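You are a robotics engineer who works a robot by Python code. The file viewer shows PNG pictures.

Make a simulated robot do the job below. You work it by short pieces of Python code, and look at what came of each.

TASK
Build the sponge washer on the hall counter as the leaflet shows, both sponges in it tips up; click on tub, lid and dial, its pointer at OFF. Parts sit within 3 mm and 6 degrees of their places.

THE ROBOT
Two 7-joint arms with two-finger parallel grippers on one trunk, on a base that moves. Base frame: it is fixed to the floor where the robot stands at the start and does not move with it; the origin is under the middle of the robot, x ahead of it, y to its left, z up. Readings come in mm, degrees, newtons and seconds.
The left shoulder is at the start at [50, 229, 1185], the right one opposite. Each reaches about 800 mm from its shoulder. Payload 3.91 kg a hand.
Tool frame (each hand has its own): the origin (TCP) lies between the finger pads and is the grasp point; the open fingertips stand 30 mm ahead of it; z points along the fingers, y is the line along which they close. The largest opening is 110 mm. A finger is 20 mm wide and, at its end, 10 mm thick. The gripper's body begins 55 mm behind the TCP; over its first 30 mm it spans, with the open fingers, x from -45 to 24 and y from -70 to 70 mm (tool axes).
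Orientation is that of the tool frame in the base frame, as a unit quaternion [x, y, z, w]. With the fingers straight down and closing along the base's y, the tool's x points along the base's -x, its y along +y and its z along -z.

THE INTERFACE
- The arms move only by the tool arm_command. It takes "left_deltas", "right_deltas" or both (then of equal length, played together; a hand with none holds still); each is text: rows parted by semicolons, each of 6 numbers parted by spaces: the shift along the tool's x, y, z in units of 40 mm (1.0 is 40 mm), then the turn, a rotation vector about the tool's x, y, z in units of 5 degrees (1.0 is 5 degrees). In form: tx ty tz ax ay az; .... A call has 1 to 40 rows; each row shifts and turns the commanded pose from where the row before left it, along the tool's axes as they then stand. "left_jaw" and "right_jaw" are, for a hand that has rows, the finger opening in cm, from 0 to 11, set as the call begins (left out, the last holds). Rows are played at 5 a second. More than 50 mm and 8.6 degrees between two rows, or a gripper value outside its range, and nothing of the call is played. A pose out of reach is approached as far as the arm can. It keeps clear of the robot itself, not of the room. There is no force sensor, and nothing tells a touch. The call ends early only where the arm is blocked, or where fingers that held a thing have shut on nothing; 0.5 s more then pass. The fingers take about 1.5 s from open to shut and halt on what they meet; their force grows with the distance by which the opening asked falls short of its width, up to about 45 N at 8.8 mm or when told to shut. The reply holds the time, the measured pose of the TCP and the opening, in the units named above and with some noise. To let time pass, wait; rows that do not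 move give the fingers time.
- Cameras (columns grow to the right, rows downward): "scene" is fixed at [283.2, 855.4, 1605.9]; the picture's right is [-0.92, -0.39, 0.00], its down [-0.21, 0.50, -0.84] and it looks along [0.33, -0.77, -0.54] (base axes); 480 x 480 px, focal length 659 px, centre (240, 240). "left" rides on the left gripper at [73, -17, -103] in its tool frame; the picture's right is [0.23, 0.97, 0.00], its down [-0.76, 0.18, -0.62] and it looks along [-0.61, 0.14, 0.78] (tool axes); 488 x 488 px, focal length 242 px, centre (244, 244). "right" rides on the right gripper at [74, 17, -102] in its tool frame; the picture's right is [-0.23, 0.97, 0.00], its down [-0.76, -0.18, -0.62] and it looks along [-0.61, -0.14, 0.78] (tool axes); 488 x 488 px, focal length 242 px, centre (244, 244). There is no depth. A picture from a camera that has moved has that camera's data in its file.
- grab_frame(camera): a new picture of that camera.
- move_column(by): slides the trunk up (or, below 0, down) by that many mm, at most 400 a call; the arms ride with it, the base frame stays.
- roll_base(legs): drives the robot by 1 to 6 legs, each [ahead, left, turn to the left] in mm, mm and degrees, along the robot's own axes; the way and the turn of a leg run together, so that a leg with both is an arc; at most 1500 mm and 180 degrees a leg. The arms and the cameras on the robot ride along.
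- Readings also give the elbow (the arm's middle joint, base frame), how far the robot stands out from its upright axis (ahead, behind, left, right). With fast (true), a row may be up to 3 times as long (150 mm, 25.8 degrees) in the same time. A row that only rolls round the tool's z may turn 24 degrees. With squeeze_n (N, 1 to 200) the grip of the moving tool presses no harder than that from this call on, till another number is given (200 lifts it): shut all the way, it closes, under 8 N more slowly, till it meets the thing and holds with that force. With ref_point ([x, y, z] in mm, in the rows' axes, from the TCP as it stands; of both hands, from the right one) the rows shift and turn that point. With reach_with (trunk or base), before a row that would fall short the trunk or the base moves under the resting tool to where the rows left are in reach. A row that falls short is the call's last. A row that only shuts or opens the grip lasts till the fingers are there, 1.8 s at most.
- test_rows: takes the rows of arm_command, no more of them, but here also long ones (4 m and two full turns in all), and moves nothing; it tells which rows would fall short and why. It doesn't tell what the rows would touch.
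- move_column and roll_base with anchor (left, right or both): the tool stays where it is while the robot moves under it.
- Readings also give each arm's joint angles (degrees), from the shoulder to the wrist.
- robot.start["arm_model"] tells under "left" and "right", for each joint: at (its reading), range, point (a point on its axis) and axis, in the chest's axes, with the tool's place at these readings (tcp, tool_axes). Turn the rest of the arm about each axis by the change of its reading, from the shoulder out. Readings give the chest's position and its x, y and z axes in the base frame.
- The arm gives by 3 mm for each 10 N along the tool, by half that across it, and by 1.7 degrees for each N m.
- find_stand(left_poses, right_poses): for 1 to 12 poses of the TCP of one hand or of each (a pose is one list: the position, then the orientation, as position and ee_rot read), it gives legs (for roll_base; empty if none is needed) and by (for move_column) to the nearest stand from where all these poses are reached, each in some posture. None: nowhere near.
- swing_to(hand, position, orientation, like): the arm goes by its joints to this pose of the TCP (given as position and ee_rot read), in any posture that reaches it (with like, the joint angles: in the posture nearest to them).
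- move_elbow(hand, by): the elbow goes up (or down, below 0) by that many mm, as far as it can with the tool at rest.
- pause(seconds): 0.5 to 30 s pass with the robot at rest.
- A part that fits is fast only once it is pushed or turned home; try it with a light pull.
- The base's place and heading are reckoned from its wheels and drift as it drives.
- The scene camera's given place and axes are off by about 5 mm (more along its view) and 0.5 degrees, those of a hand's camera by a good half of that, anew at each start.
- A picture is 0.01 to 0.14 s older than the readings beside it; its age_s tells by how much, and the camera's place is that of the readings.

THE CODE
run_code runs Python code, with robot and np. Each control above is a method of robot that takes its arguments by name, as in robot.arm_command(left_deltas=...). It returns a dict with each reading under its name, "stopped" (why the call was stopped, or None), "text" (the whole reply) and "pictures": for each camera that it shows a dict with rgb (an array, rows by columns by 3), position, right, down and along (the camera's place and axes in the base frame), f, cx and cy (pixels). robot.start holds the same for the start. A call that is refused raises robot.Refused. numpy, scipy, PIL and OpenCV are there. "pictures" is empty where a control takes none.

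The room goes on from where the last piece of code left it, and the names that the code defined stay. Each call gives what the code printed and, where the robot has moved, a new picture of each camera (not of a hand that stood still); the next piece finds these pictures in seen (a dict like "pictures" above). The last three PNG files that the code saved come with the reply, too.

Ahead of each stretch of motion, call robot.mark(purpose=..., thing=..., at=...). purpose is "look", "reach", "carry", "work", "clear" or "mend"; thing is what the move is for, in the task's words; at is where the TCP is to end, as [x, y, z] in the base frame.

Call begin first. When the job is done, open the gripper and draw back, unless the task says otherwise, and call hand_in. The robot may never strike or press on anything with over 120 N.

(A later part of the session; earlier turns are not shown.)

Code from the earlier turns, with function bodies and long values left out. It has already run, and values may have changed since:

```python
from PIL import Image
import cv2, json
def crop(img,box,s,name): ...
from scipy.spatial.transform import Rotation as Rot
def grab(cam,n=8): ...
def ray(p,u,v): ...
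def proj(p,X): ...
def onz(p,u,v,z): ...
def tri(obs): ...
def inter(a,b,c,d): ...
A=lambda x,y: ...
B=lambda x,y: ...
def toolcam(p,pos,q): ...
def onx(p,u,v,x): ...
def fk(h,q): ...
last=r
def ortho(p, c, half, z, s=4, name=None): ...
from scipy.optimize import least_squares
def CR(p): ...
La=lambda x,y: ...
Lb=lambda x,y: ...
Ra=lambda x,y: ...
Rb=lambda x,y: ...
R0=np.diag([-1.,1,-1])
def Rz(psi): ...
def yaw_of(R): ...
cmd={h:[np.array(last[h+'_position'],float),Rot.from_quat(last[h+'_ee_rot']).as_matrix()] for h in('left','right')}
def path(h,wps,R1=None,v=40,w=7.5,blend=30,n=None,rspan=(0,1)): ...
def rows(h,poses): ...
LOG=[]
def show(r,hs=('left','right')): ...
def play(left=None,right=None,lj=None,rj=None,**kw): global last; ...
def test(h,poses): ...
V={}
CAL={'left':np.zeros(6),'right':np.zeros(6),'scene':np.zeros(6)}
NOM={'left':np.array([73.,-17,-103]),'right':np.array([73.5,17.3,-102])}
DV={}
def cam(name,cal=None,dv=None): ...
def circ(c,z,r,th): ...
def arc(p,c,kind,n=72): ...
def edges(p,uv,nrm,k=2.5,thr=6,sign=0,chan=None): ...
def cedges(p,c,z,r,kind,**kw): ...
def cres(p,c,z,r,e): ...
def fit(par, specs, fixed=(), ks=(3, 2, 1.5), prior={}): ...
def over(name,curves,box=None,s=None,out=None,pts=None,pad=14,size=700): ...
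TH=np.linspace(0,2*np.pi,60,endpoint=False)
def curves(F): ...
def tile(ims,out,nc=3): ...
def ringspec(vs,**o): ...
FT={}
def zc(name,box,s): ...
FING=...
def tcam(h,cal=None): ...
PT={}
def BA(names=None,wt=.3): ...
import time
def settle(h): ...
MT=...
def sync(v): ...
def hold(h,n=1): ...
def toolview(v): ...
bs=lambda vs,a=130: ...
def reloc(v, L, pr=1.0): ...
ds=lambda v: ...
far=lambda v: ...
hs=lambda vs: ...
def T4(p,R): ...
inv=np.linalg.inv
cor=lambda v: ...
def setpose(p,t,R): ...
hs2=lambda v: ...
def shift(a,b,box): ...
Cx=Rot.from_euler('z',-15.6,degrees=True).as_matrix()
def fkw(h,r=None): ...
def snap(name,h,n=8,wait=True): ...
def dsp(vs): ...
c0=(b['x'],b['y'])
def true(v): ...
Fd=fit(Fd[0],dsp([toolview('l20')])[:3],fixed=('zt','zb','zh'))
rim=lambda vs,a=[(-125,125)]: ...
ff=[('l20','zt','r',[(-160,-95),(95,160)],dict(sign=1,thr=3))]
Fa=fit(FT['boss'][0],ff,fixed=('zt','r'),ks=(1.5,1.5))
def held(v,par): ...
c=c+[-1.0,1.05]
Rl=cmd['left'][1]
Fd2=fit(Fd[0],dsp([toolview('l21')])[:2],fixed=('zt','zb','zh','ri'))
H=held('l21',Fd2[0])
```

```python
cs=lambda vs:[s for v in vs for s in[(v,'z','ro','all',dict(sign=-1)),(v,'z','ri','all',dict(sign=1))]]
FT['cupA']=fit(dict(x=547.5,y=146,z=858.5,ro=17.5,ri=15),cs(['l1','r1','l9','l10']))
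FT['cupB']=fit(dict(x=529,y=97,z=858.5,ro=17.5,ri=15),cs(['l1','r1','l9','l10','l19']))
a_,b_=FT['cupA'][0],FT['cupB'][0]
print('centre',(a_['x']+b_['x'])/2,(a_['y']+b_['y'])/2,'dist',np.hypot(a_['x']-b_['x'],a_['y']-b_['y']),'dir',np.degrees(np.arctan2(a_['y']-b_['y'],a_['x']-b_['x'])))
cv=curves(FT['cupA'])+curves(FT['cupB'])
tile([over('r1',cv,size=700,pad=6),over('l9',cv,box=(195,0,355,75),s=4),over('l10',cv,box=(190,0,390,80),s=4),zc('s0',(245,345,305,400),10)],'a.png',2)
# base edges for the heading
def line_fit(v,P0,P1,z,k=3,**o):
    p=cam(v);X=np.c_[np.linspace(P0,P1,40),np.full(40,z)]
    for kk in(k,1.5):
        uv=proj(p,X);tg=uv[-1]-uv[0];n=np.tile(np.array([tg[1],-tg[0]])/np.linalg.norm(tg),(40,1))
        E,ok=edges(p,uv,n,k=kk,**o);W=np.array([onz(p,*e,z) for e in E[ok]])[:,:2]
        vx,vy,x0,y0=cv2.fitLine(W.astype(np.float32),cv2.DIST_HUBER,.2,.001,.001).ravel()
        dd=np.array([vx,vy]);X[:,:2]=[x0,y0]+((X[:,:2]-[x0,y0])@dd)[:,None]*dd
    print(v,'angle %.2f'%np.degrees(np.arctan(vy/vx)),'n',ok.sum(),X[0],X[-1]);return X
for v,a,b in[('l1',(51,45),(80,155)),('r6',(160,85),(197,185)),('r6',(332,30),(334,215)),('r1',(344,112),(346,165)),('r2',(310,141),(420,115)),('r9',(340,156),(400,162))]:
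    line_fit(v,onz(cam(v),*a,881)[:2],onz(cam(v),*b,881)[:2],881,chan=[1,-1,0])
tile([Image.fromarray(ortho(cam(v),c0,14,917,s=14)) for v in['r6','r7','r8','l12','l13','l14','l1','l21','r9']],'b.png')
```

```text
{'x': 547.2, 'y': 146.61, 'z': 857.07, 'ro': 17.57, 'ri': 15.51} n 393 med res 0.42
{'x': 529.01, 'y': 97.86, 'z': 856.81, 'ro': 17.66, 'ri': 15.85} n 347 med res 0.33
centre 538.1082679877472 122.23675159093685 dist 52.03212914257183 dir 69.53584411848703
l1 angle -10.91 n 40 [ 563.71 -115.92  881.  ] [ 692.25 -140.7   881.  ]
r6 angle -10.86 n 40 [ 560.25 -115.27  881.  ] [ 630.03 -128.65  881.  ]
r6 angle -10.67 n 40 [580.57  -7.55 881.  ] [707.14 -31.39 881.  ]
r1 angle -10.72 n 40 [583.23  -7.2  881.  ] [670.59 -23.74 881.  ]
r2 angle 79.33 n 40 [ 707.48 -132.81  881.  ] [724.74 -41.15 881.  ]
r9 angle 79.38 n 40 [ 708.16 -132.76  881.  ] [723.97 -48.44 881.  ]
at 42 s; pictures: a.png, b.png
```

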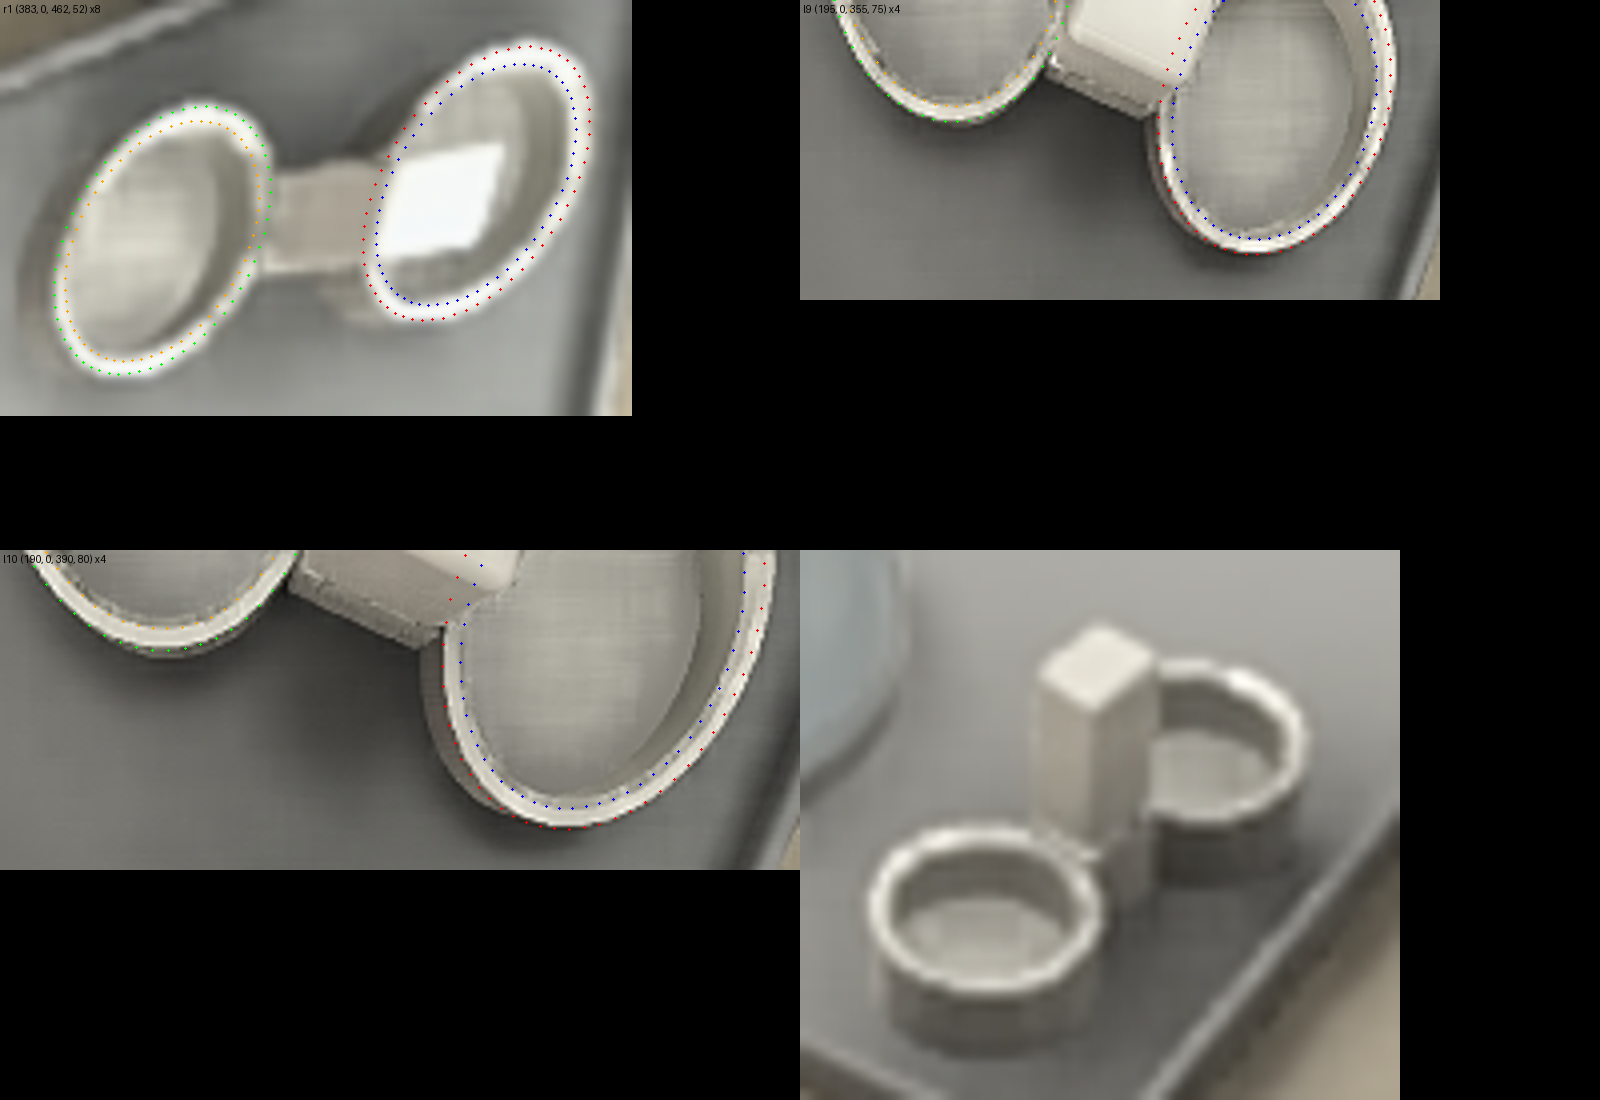

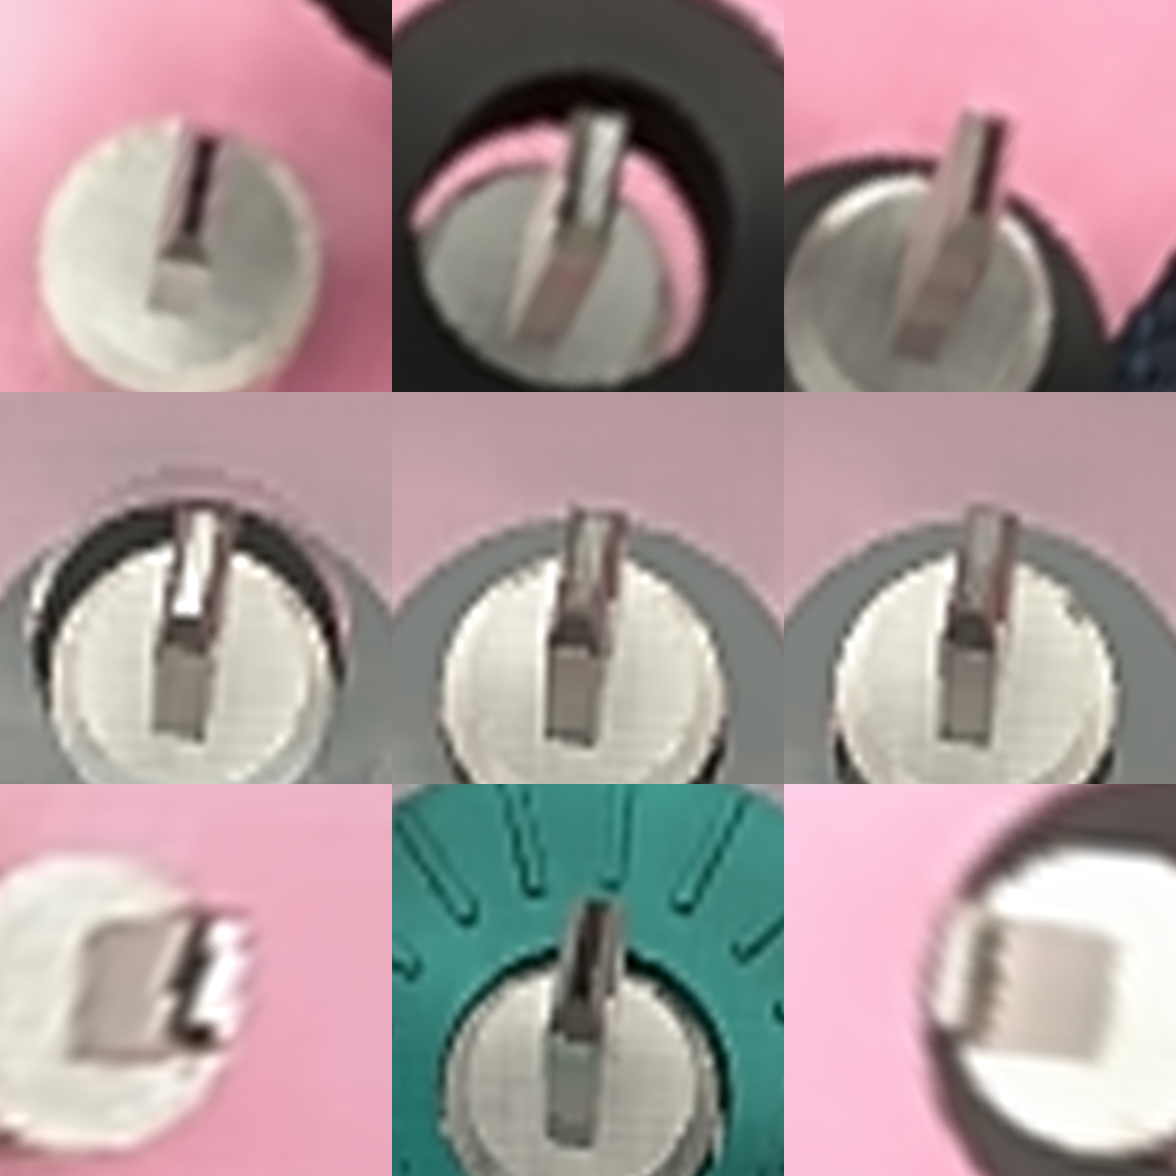

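```python
robot.mark(purpose='clear',thing='teal scrub disc',at=[616,-70,995])
play(left=hold('left'),lj=59)
snap('l22','left')
print('disc shift on release',shift('l21','l22',(205,165,280,190)))
if last['left_gripper_width']>57.5:
    play(left=path('left',[np.r_[c+[.5,0],995]],v=24))
    snap('l23','left')
    robot.mark(purpose='reach',thing='sponge holder',at=[538.1,122.2,893])
    P_=path('left',[[538.1,122.2,995],[538.1,122.2,938]],Rz(69.5),v=36,w=8.4,blend=50)
    print(test('left',P_),len(P_))
    play(left=P_,lj=40)
    snap('l24','left');snap('r24','right',wait=False)
    reloc('l23',[(FT['rim'][0],rim(['l23'],[(-95,95)])),(FT['boss'][0],bs(['l23'],160))])
    Fq=fit(dict(FT['disc'][0],x=616.3,y=-70.2,zt=900.9,zb=895.8,zh=902.2),dsp(['l23','r24'])[:2]+dsp(['r24'])[:2],fixed=('ri','zh'))
    tile([over('l23',curves(Fq)+curves(FT['boss']),size=600),over('r24',curves(Fq),size=600),over('l24',curves(FT['cupA'])+curves(FT['cupB']),size=800)],'a.png')
```

```text
left [615.8, -70.3, 930.1] err [ 0.3  -0.55  1.5 ] yaw -15.2 rot err [-0.   -0.   -0.17] w 58.7
   q [82.1, 8.3, -93.1, 92.3, -98.0, 86.1, -95.0] elbow [ 649.4  226.  1144.2] wall gap 252
t 43.0 chest [236.7, 78.4, 1185.9] stopped None
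l22 cmd [615.5  -69.75 928.6 ] fk err [ 0.62 -0.53 -0.34] cam err [-1.4   0.13  1.61] yaw -15.19 tilt [-0.   -0.05]
disc shift on release (array([0.37, 0.07], dtype=float32), 0.938)
left [615.3, -70.2, 994.5] err [-0.7  -0.45 -0.5 ] yaw -15.2 rot err [-0.   -0.   -0.17] w 59.4
   q [87.9, 8.6, -88.0, 93.8, -91.9, 91.8, -94.4] elbow [ 652.6  230.2 1178.3] wall gap 247
t 44.5 chest [236.8, 78.3, 1185.9] stopped None
l23 cmd [616.   -69.75 995.  ] fk err [-0.31 -0.1  -1.79] cam err [-2.02 -0.32  1.56] yaw -15.22 tilt [-0.01 -0.01]
every row is in reach 13
left [539.4, 122.3, 938.5] err [1.3 0.1 0.5] yaw 69.6 rot err [0.25 0.04 0.14] w 39.6
   q [78.8, 42.2, -93.2, 137.2, -103.5, 89.1, 0.6] elbow [ 625.2  406.7 1139.2] wall gap 79
t 47.6 chest [237.6, 78.3, 1188.7] stopped None
l24 cmd [538.1 122.2 938. ] fk err [ 1.64 -0.04 -1.98] cam err [ 2.02 -0.17  0.71] yaw 69.64 tilt [0.03 0.21]
r24 cmd [ 658.72 -262.37 1110.46] fk err [-0.36 -0.26 -2.5 ] cam err [-1.77  0.42  0.23] yaw 7.76 tilt [ 0.21 -0.05]
l23 shift [ 0.7  -0.68  0.55] n 96 res 0.29 tcp [616.05 -70.58 994.44]
{'x': 616.37, 'y': -70.57, 'zt': 899.83, 'zb': 895.93, 'ro': 28.37, 'ri': 11.48, 'zh': 902.2} n 126 med res 0.12
at 48 s; pictures: scene, left, a.png
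```

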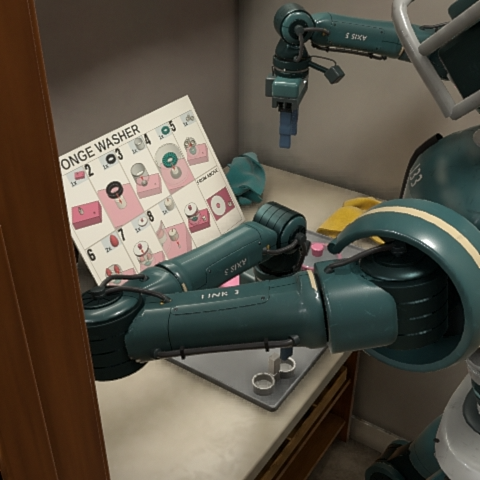

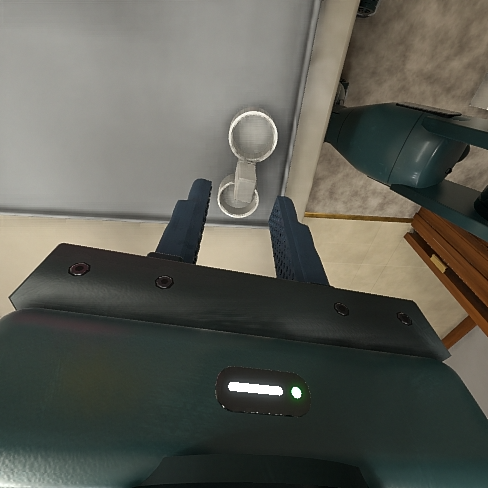

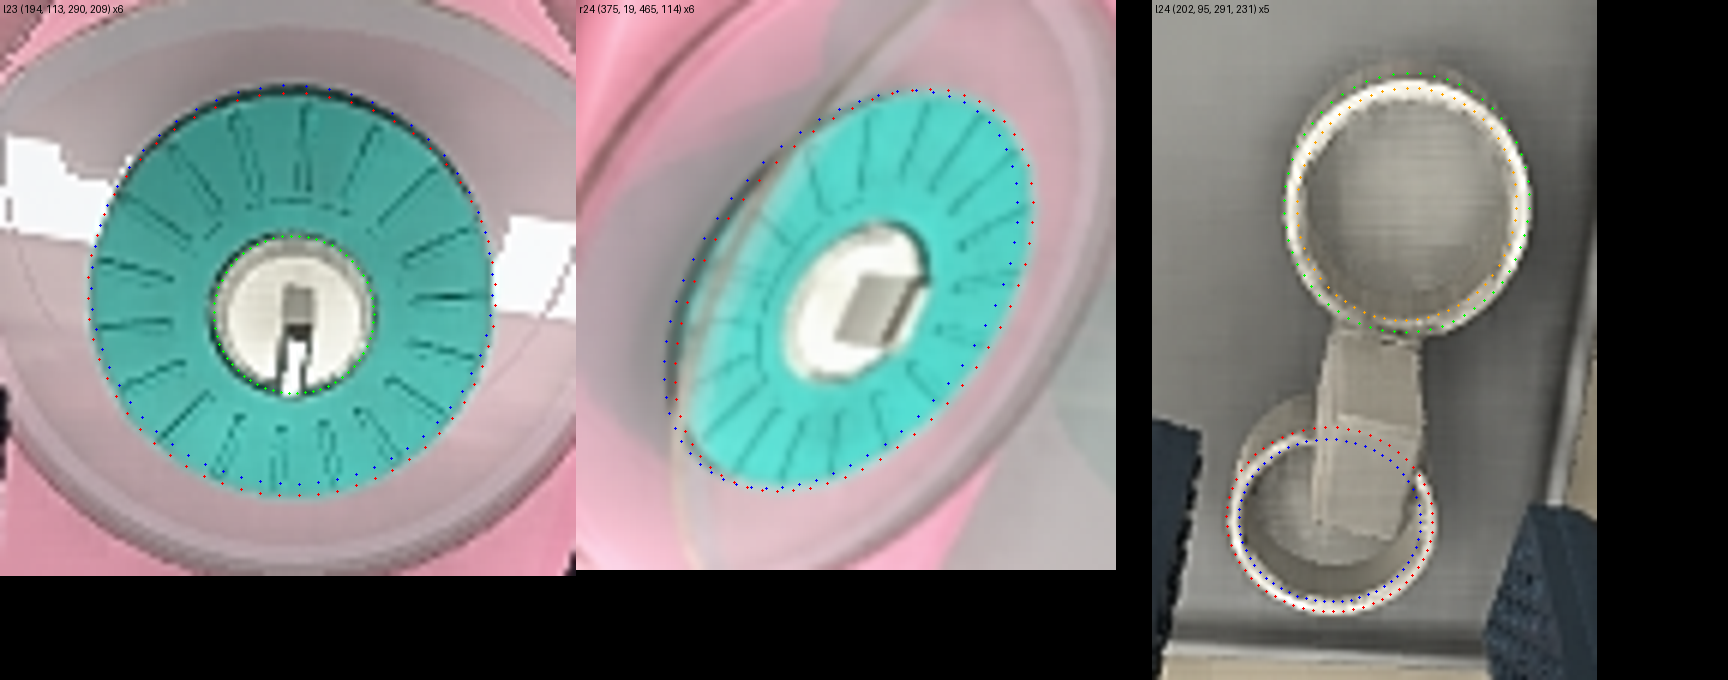

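```python
print(last['trunk travel left (down, up)'],[(r['chest position'][2],r['trunk travel left (down, up)'][1]) for c_,r in LOG[-14:]])
def fkw(h,r=None):
    r=r or last;f=fk(h,r[h+'_joint angles'])
    z=.5*(r['chest position'][2]+1185+98-r['trunk travel left (down, up)'][1])
    return Cx@f[0]+[237.3,79,z],Rot.from_matrix(Cx@f[1]).as_matrix()
snap('l24','left')
cA=lambda v:[(v,'z','ro',[(-180,-85),(85,180)],dict(sign=-1))]
cB=lambda v:[(v,'z','ro',[(-140,140)],dict(sign=-1))]
Fa=fit(dict(x=547.2,y=146.6,z=858,ro=17.4),cA('l24'),fixed=('z',));Fb=fit(dict(x=529,y=97.9,z=858,ro=17.4),cB('l24'),fixed=('z',))
cc=np.array([Fa[0]['x']+Fb[0]['x'],Fa[0]['y']+Fb[0]['y']])/2;ang=np.degrees(np.arctan2(Fa[0]['y']-Fb[0]['y'],Fa[0]['x']-Fb[0]['x']));print(cc,ang)
e=V['l24']['tcp']-cmd['left'][0]
play(left=path('left',[np.r_[cc-.7*e[:2],892.5]],Rz(ang),v=16))
snap('l25','left')
Fa=fit(Fa[0],cA('l25'),fixed=('z',));Fb=fit(Fb[0],cB('l25'),fixed=('z',))
print(V['l25']['tcp'])
over('l25',curves(Fa)+curves(Fb),out='a.png',size=1000,pad=30);
```

```text
[-405.0, 98.0] [(1184.5, 98.0), (1184.7, 98.0), (1183.9, 98.0), (1183.8, 98.0), (1183.9, 98.0), (1185.9, 98.0), (1186.0, 98.0), (1185.9, 98.0), (1185.9, 98.0), (1185.9, 98.0), (1185.9, 98.0), (1185.9, 98.0), (1185.9, 98.0), (1188.7, 98.0)]
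l24 cmd [538.1 122.2 938. ] fk err [ 1.64 -0.04 -0.13] cam err [ 2.02 -0.17  0.71] yaw 69.64 tilt [0.03 0.21]
{'x': 546.84, 'y': 147.58, 'z': 858.0, 'ro': 17.65} n 41 med res 0.13
{'x': 529.0, 'y': 98.84, 'z': 858.0, 'ro': 17.77} n 59 med res 0.12
[537.92 123.21] 69.90327179656845
left [537.5, 123.3, 892.9] err [0.78 0.04 0.4 ] yaw 70.0 rot err [ 0.07 -0.09  0.15] w 39.6
   q [74.7, 42.0, -99.0, 134.9, -111.7, 85.0, 0.4] elbow [ 625.1  409.1 1116.6] wall gap 77
t 49.2 chest [237.0, 78.9, 1184.8] stopped None
l25 cmd [536.72 123.26 892.5 ] fk err [1.45 0.58 0.18] cam err [0.3  0.67 0.64] yaw 69.97 tilt [0.05 0.17]
{'x': 546.63, 'y': 148.52, 'z': 858.0, 'ro': 17.65} n 41 med res 0.12
{'x': 528.73, 'y': 99.54, 'z': 858.0, 'ro': 17.83} n 59 med res 0.12
[537.94 123.85 892.77]
at 49 s; pictures: scene, left, a.png
```

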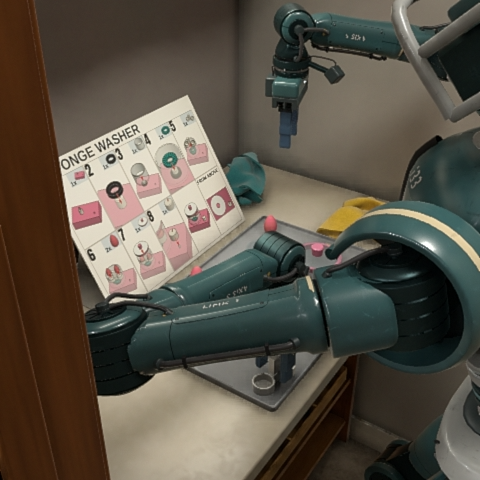

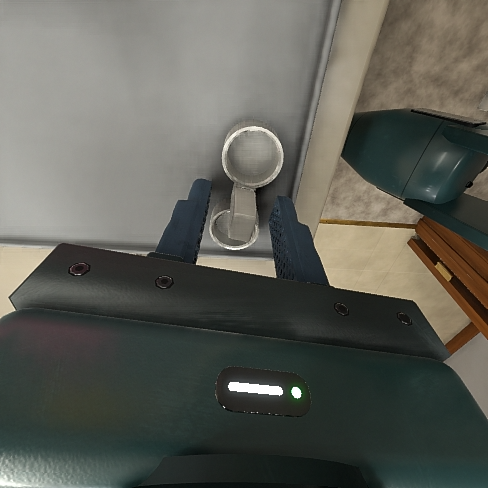

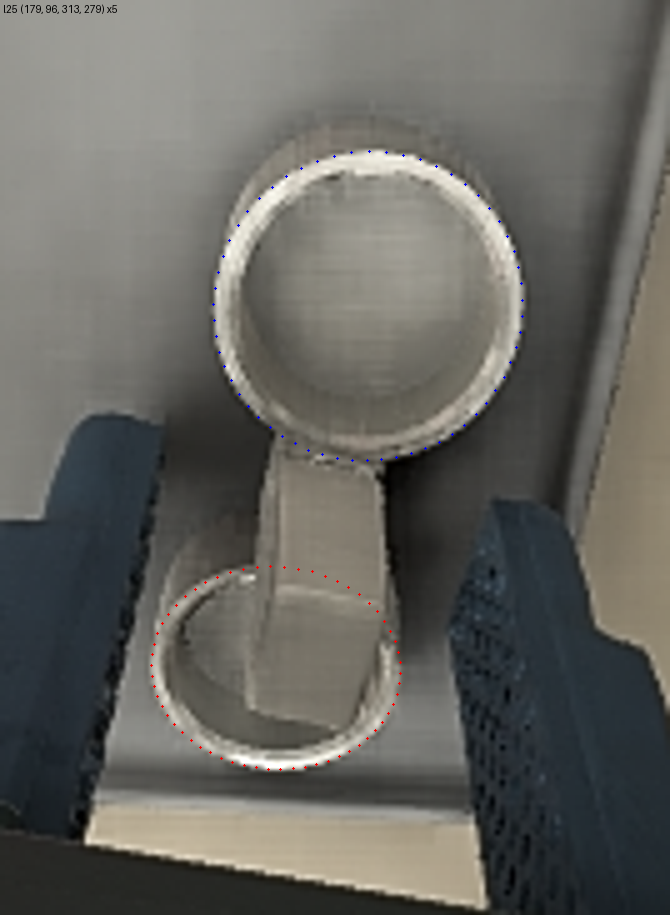

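```python
play(left=hold('left'),lj=0,squeeze_n=20)
snap('l26','left')
def carrier(v,z=-34.5):
    tv=toolview(v)
    Fa=fit(dict(x=26,y=0,z=z,ro=17.6),[(tv,'z','ro',[(-180,-135),(135,180)],dict(sign=-1))],fixed=('z','ro','y'));Fb=fit(dict(x=-26,y=0,z=z,ro=17.7),[(tv,'z','ro',[(-110,110)],dict(sign=-1))],fixed=('z',))
    return Fa,Fb
Fa,Fb=carrier('l26')
if 9<last['left_gripper_width']<15:
    robot.mark(purpose='carry',thing='sponge holder',at=[616.3,-70.2,954])
    c=np.array([616.3,-70.1])
    P_=path('left',[np.r_[cmd['left'][0][:2],960],[566,55,1022],np.r_[c,1022],np.r_[c,1005]],Rz(-10.7),v=28,w=8.4,blend=25,rspan=(.1,.85))
    print(test('left',P_),len(P_))
    play(left=P_)
    snap('l27','left');snap('r27','right',wait=False)
    Fa,Fb=carrier('l27')
    reloc('l27',[(FT['rim'][0],rim(['l27'],[(-110,-25),(25,110)]))])
    tile([over('l26t',curves(Fa)+curves(Fb),size=800),over('l27',curves(FT['rim'])+curves(Fq)[:1],size=900)],'a.png')
```

```text
left [537.4, 123.3, 892.9] err [0.68 0.04 0.4 ] yaw 70.0 rot err [ 0.07 -0.09  0.15] w 12.9
   q [74.7, 42.0, -99.0, 134.9, -111.7, 85.0, 0.5] elbow [ 625.6  409.5 1117.6] wall gap 76
t 51.5 chest [237.0, 78.8, 1184.8] stopped None
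l26 cmd [536.72 123.26 892.5 ] fk err [1.46 0.58 0.18] cam err [0.23 0.71 0.66] yaw 70.01 tilt [0.05 0.18]
{'x': 25.74, 'y': 0.0, 'z': -34.5, 'ro': 17.6} n 12 med res 0.15
{'x': -26.21, 'y': 0.17, 'z': -34.5, 'ro': 17.78} n 47 med res 0.12
every row is in reach 16
left [616.5, -70.5, 1005.1] err [ 0.2 -0.4  0.1] yaw -10.8 rot err [-0.21  0.25 -0.08] w 12.5
   q [89.2, 8.6, -87.5, 93.4, -90.5, 92.1, -90.4] elbow [ 652.2  228.4 1183.3] wall gap 249
t 55.0 chest [236.8, 78.9, 1185.8] stopped None
l27 cmd [ 616.3  -70.1 1005. ] fk err [ 1.01 -0.84 -0.57] cam err [ 0.21  0.52 -0.51] yaw -10.79 tilt [-0.2  -0.22]
r27 cmd [ 658.72 -262.37 1110.46] fk err [-0.59  0.19 -0.46] cam err [-1.77  0.63  0.23] yaw 7.78 tilt [ 0.18 -0.05]
{'x': 25.9, 'y': 0.0, 'z': -34.5, 'ro': 17.6} n 13 med res 0.12
{'x': -26.21, 'y': 0.15, 'z': -34.5, 'ro': 17.76} n 43 med res 0.13
l27 shift [ 0.49 -0.67 -0.61] n 33 res 0.28 tcp [ 617.64  -71.34 1003.83]
at 55 s; pictures: scene, left, a.png
```

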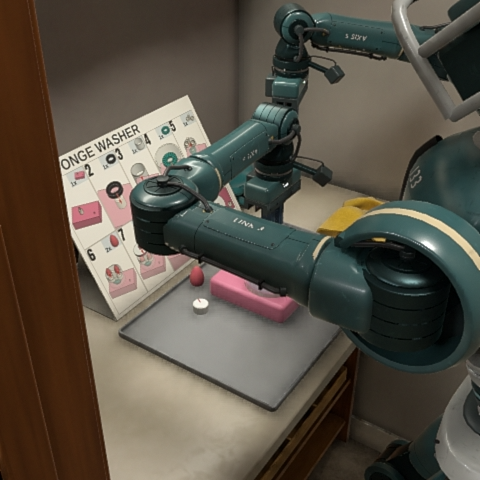

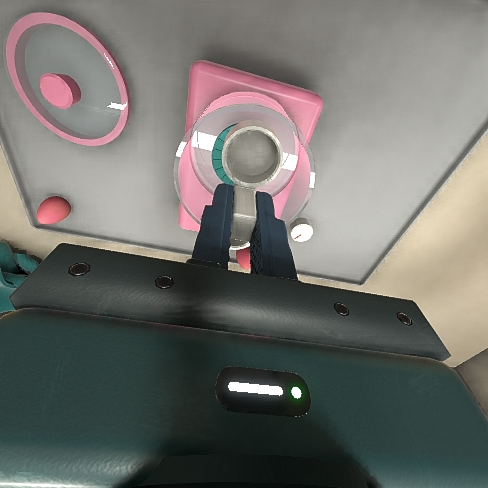

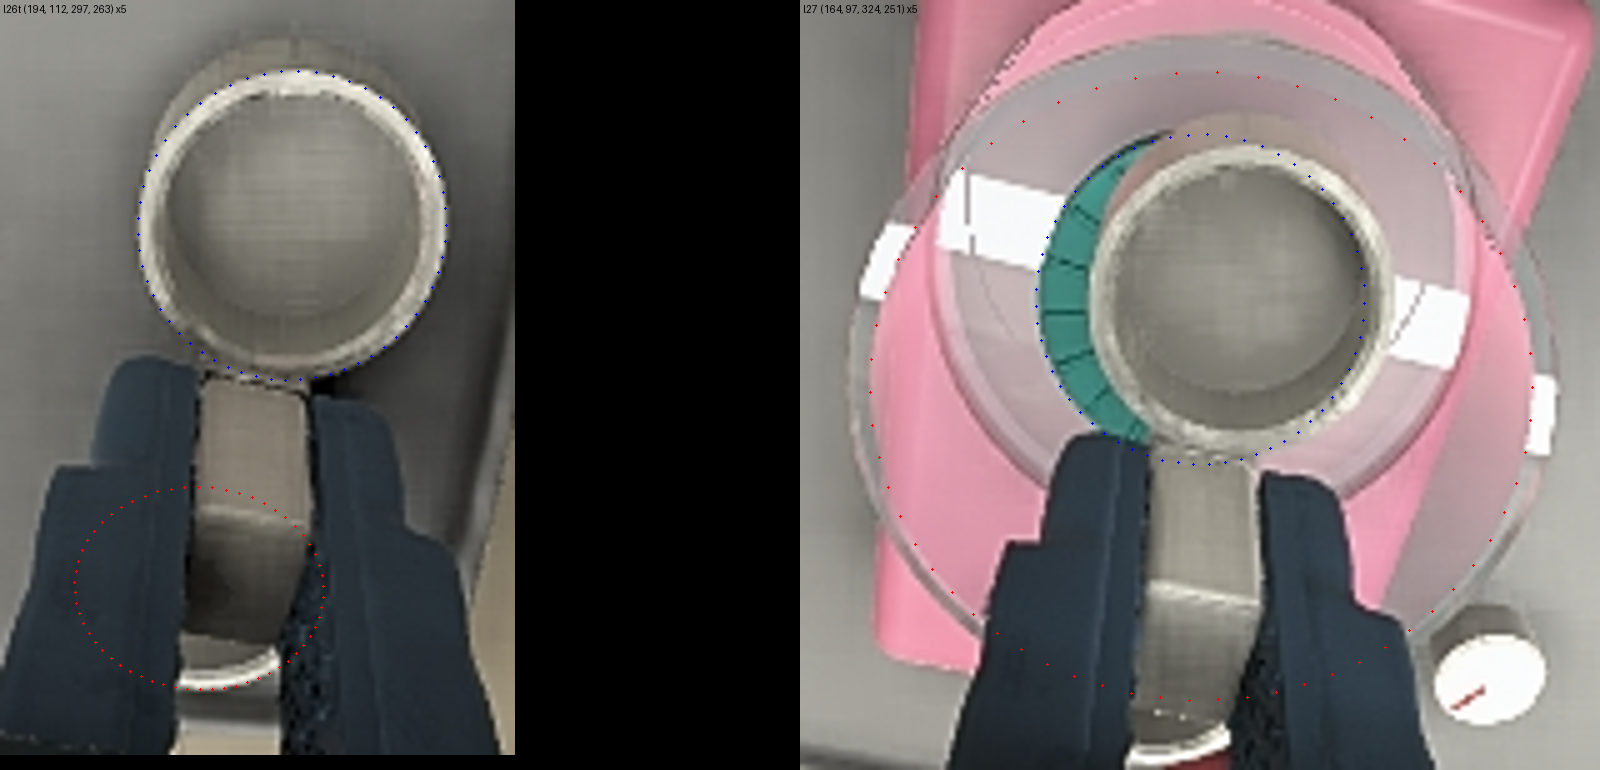

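```python
def cam(name,cal=None,dv=None):
    p=V[name];h=p['h'];c=(cal or CAL)[h];q=dict(p)
    M=np.array([p['right'],p['down'],p['along']]).T@Rot.from_rotvec(np.radians(c[3:])).as_matrix()
    if h=='scene': pos=p['position']+c[:3]
    else:
        off=p['R']@(NOM[h]+c[:3]);t=p['tcp']
        d=(dv if dv is not None else DV).get(name)
        if d is not None:
            t=t+d[:3]
            if len(d)==6:Q=Rot.from_rotvec(np.radians(d[3:])).as_matrix();off=Q@off;M=Q@M
        pos=t+off
    q.update(position=pos,right=M[:,0],down=M[:,1],along=M[:,2]);return q
def true(v): return V[v]['tcp']+(DV[v][:3] if v in DV else 0)
def trueR(v): return Rot.from_rotvec(np.radians(DV[v][3:])).as_matrix()@V[v]['R'] if v in DV and len(DV[v])==6 else V[v]['R']
def held(v,par): return lambda z,r: true(v)+circ((par['x'],par['y']),z,r,TH)@(trueR(v)@R0).T
SD=np.array([.7,.7,.7,.08,.08,.1])
rob=lambda rr,wt=.3:np.sign(rr)*np.sqrt(np.log1p((rr/.4)**2))*.4/.2*wt
def reloc(v,L,ks=(2.5,1.5)):
    DV[v]=np.zeros(6)
    for k in ks:
        p=cam(v);E=[[cedges(p,(q['x'],q['y']),q[s[1]],q[s[2]],s[3],k=k,**s[4]) for s in sp] for q,sp in L]
        def f(x,raw=False):
            p=cam(v,dv={v:x})
            r=[np.concatenate([cres(p,(q['x'],q['y']),q[s[1]],q[s[2]],e) for s,e in zip(sp,ee)]) for (q,sp),ee in zip(L,E)]
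            return r if raw else np.concatenate([rob(a,.4) for a in r]+[x/SD])
        if k==ks[0]:DV[v]=least_squares(lambda x:np.concatenate(f(x,True)+[x/SD]),DV[v],loss='soft_l1').x
        o=least_squares(f,DV[v]);DV[v]=o.x
    print(v,'shift',o.x,'sd',np.sqrt(np.diag(inv(o.jac.T@o.jac)))[:3],[(len(a),round(float(np.median(abs(a))),2)) for a in f(o.x,True) if len(a)],'tcp',true(v),'yaw %.2f'%yaw_of(trueR(v)));return true(v)
from scipy.sparse import lil_matrix
def BA(names=None):
    names=names or list(FT)
    vs=sorted({s[0] for n in names for s in FT[n][1]}|{o[0] for k in PT for o in PT[k]})
    keys=[(n,k) for n in names for k in FT[n][0]]
    p0=[tri([(cam(o[0]),o[1],o[2]) for o in PT[k]])[0] for k in PT]
    d0=[np.r_[DV.get(v,np.zeros(6)),np.zeros(3)][:6] for v in vs]
    x0=np.r_[CAL['left'],CAL['right'],9.6,np.ravel(d0),[FT[n][0][k] for n,k in keys],np.ravel(p0)]
    def un(x):
        cal={'left':x[:6],'right':x[6:12]};dv={v:x[13+6*i:19+6*i] for i,v in enumerate(vs)}
        o=13+6*len(vs);P={n:{} for n in names}
        for (n,k),a in zip(keys,x[o:]):P[n][k]=a
        return cal,dv,P,x[o+len(keys):].reshape(-1,3)
    def tc(h,cal):
        M=MT[h]@Rot.from_rotvec(np.radians(cal[h][3:])).as_matrix()
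        return dict(position=NOM[h]+cal[h][:3],right=M[:,0],down=M[:,1],along=M[:,2],f=241.8,cx=244,cy=244)
    def f(x,verb=False):
        cal,dv,P,X=un(x);C={v:cam(v,cal,dv) for v in vs};T={h:tc(h,cal) for h in cal}
        out=[cal[h]/np.r_[[2.5]*3,[.3]*3] for h in cal]+[d/SD for d in dv.values()]+[(x-x0)*.01]
        out.append(np.concatenate([proj(T[h],[sx*x[12],sy*w/2,30])-[u,v] for h,w,sx,sy,u,v in FING])/.4)
        for n in names:
            q=P[n];rr=np.concatenate([cres(C[s[0]],(q['x'],q['y']),q[s[1]],q[s[2]],e) for s,e in zip(*FT[n][1:])])
            if verb:print(n,{k:round(float(v),2) for k,v in q.items()},'%.2f'%np.median(abs(rr)))
            out.append(rob(rr))
        for k,Y in zip(PT,X):
            rr=np.concatenate([proj(C[o[0]],Y)-o[1:] for o in PT[k]]);out.append(rr/.4)
            if verb:print(k,Y,rr)
        return np.concatenate(out)
    o=least_squares(f,x0,max_nfev=5,method='trf',x_scale='jac');f(o.x,True);cal,dv,P,X=un(o.x)
    CAL.update(cal);DV.update(dv)
    for n in names:FT[n][0].update(P[n])
    print(cal)
pk=[1,-1,0]
lids=lambda vs:[s for v in vs for s in[(v,'z','ro',[(-180,-105),(105,180)],dict(sign=-1,chan=pk,thr=12)),(v,'zi','ri',[(-70,70)],dict(sign=1,chan=pk,thr=12))]]
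for q in[(10,135),(133,178),(50,99),(92,212)]:print(onz(cam('r6'),*q,856))
FT['lid']=fit(dict(x=576.5,y=-227,z=856,zi=857,ro=52,ri=45),lids(['r6','r7','r2','r9','l19','l23','l27']),ks=(6,4,2,1.5))
tile([over(v,curves(FT['lid']),size=800,pad=10) for v in['r6','r2','l27','r5']],'a.png',2)
```

```text
[ 535.62 -255.06  856.  ]
[ 607.44 -188.75  856.  ]
[ 531.61 -202.94  856.  ]
[ 618.35 -250.8   856.  ]
{'x': 575.53, 'y': -227.55, 'z': 854.62, 'zi': 854.75, 'ro': 49.49, 'ri': 43.21} n 342 med res 0.13
at 55 s; pictures: a.png
```

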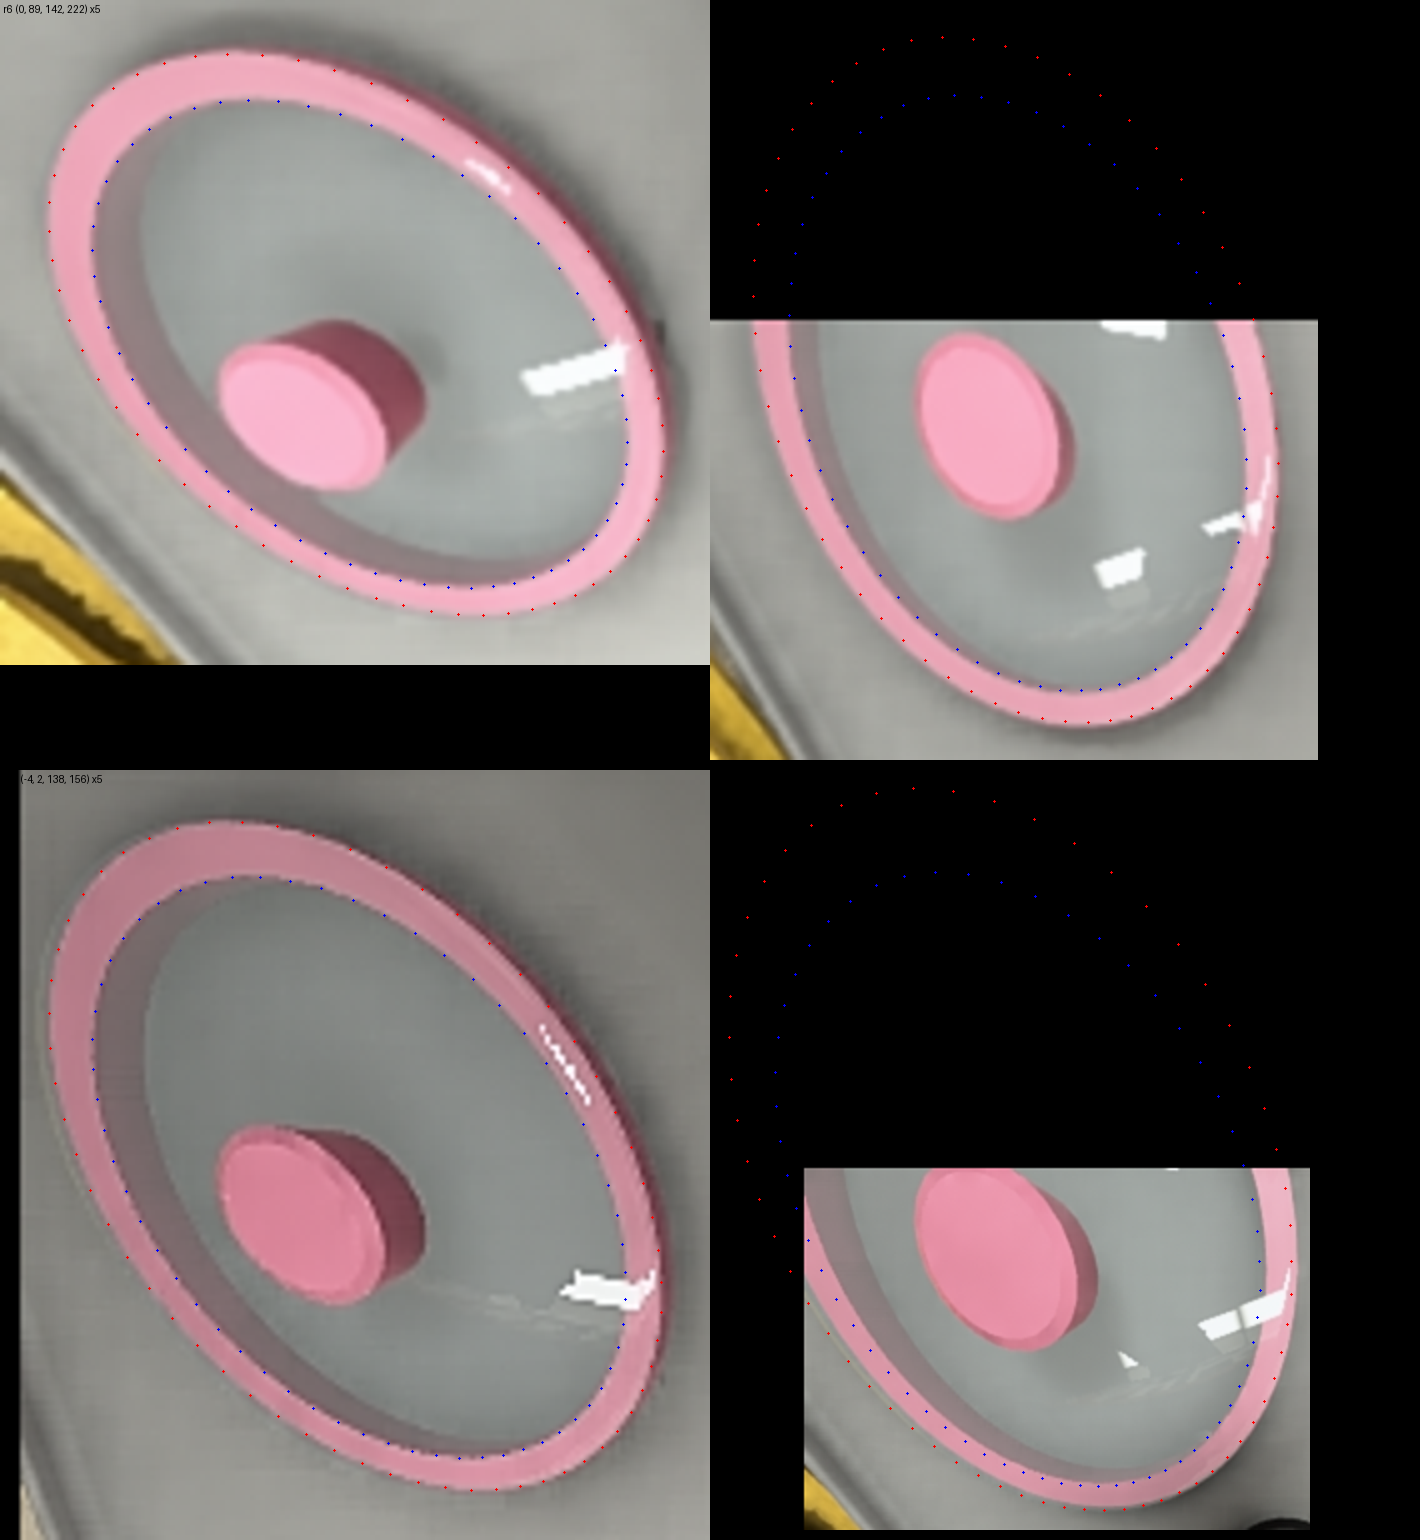

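```python
lids=lambda vs:[s for v in vs for s in[(v,'z','ro',[(-180,-105),(105,180)],dict(sign=-1,chan=pk,thr=10)),(v,'zi','ri','all',dict(sign=1,chan=pk,thr=10))]]
LV=['r1','r6','r7','r8','r2','r9','l12','l13','l14','l19','l20','l21','l23','l27']
FT['lid']=fit(FT['lid'][0],lids(LV))
for k in['cupA','cupB']:FT.pop(k,None)
FT['rim']=fit(FT['rim'][0],rim(['l14','l20','l21'],[(-75,75)])+rim(['l19','l23'],[(-100,100)])+rim(['l27'],[(-130,130)]))
tl=dict(sign=1,chan=[1,-.5,-.5],thr=12)
d2=lambda v,a:[(v,'zt','ro',a,tl)]
FT['disc2']=fit(dict(x=616.3,y=-70.4,zt=900.9,ro=28),d2('l23',[(-180,-80),(80,180)])+d2('l27',[(-160,-80),(80,160)])+d2('r24',[(-180,-95),(95,180)]),fixed=('zt',))
FT['dial']=fit(FT['dial'][0],FT['dial'][1]+ds('l27')+ds('r24')+ds('l23'))
FT['lid']=fit(FT['lid'][0],lids(LV+['r24']))
FT['boss']=fit(FT['boss'][0],FT['boss'][1]+bs(['l23'],160))
t0=time.time();BA();print(time.time()-t0)
for v in['l12','l14','l20','l23','l27']:print(v,true(v),DV[v])
CAR=dict(x=-.2,y=.12)
print('socket',held('l27',CAR)(-49.5,1).mean(0),yaw_of(trueR('l27')),np.degrees(trueR('l27')[:2,2]))
```

```text
{'x': 575.54, 'y': -227.79, 'z': 854.18, 'zi': 854.42, 'ro': 49.75, 'ri': 43.23} n 1010 med res 0.24
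{'x': 616.27, 'y': -70.18, 'z': 950.58, 'r': 45.8} n 196 med res 0.24
{'x': 616.42, 'y': -70.6, 'zt': 900.9, 'ro': 27.87} n 91 med res 0.23
{'x': 722.2, 'y': 8.39, 'zt': 857.87, 'r': 14.14} n 690 med res 0.13
{'x': 575.55, 'y': -227.81, 'z': 854.24, 'zi': 854.4, 'ro': 49.69, 'ri': 43.22} n 1080 med res 0.25
{'x': 616.32, 'y': -70.23, 'zt': 901.93, 'r': 11.07} n 489 med res 0.13
ring {'x': 719.56, 'y': -212.93, 'zt': 850.27, 'zb': 842.96, 'ro': 19.75, 'ri': 11.61} 0.08
dial {'x': 722.09, 'y': 8.63, 'zt': 857.8, 'r': 14.14} 0.14
boss {'x': 616.18, 'y': -70.0, 'zt': 901.93, 'r': 11.04} 0.12
disc {'x': 755.89, 'y': 77.91, 'zt': 848.51, 'zb': 843.43, 'ro': 28.0, 'ri': 11.48, 'zh': 849.79} 0.10
hole {'x': 630.86, 'y': 99.59, 'zt': 854.33, 'zb': 850.8, 'r': 11.63} 0.12
ring2 {'x': 665.47, 'y': -216.87, 'zt': 849.22, 'zb': 841.95, 'ro': 19.91, 'ri': 11.53} 0.07
ring3 {'x': 615.84, 'y': -70.18, 'zt': 892.74, 'zb': 885.24, 'ro': 19.9} 0.12
rim {'x': 616.41, 'y': -69.94, 'z': 950.24, 'r': 45.96} 0.23
lid {'x': 575.36, 'y': -227.19, 'z': 854.35, 'zi': 854.51, 'ro': 49.58, 'ri': 43.14} 0.10
disc2 {'x': 615.46, 'y': -70.2, 'zt': 903.14, 'ro': 27.62} 0.07
pin [ 686.42 -111.8   892.34] [-0.09  0.35  0.24  0.16 -0.06 -0.41 -0.03  0.06]
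off [690.89 -88.21 884.98] [ 0.05 -0.07 -0.01  0.16 -0.   -0.02]
{'left': array([-0.06,  1.32, -2.11, -0.08, -0.05,  0.02]), 'right': array([-0.14,  1.18, -0.56,  0.04,  0.25,  0.18])}
4.4539477825164795
l12 [615.38 -69.75 957.58] [ 0.22 -0.06 -0.82  0.01 -0.    0.03]
l14 [616.28 -70.12 941.59] [-0.5   1.17 -0.41 -0.01 -0.02  0.01]
l20 [617.46 -71.21 938.53] [ 0.22 -0.67  0.63 -0.03  0.   -0.  ]
l23 [615.88 -70.31 994.3 ] [ 0.53 -0.41  0.42 -0.04 -0.01  0.05]
l27 [ 617.48  -71.21 1004.33] [ 0.33 -0.54 -0.11  0.04 -0.02  0.04]
socket [617.15 -71.2  954.83] -10.75598453538235 [-0.18 -0.17]
at 55 s; pictures: none, as the robot has not moved
```

```python
c=c+[-.95,1.2];Rl=cmd['left'][1]
play(left=[(np.r_[c,z],Rl) for z in(1003.5,999,991,982,975,972.3)])
snap('l28','left')
def LM(v,ra=100): return [(FT['rim'][0],rim([v],[(-ra,-25),(25,ra)])),(FT['lid'][0],lids([v])),(FT['dial'][0],ds(v))]
reloc('l28',LM('l28'))
print('socket',held('l28',CAR)(-49.5,1).mean(0),np.degrees(trueR('l28')[:2,2]))
Fa,Fb=carrier('l28')
over('l28',curves(FT['rim'])+curves(FT['dial'])+curves(FT['lid']),box=(0,0,350,290),s=4,out='a.png');
```

```text
left [615.7, -68.3, 971.8] err [ 0.35  0.6  -0.5 ] yaw -10.7 rot err [-0.22  0.14  0.03] w 12.5
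   q [86.3, 9.0, -90.0, 93.9, -93.6, 89.3, -90.2] elbow [ 652.6  227.4 1169.2] wall gap 250
t 56.5 chest [236.9, 78.8, 1185.8] stopped None
l28 cmd [615.35 -68.9  972.3 ] fk err [ 1.11 -0.1   0.16] cam err [-0.13  0.37  0.36] yaw -10.76 tilt [-0.13 -0.28]
l28 shift [ 0.12 -0.08 -0.26  0.1  -0.    0.07] sd [0.13 0.08 0.14] [(26, 0.18), (65, 0.1), (62, 0.15)] tcp [616.33 -68.99 972.24] yaw -10.69
socket [616.05 -68.99 922.74] [-0.12 -0.18]
{'x': 25.68, 'y': 0.0, 'z': -34.5, 'ro': 17.6} n 13 med res 0.11
{'x': -26.17, 'y': 0.12, 'z': -34.5, 'ro': 17.72} n 41 med res 0.13
at 57 s; pictures: scene, left, a.png
```

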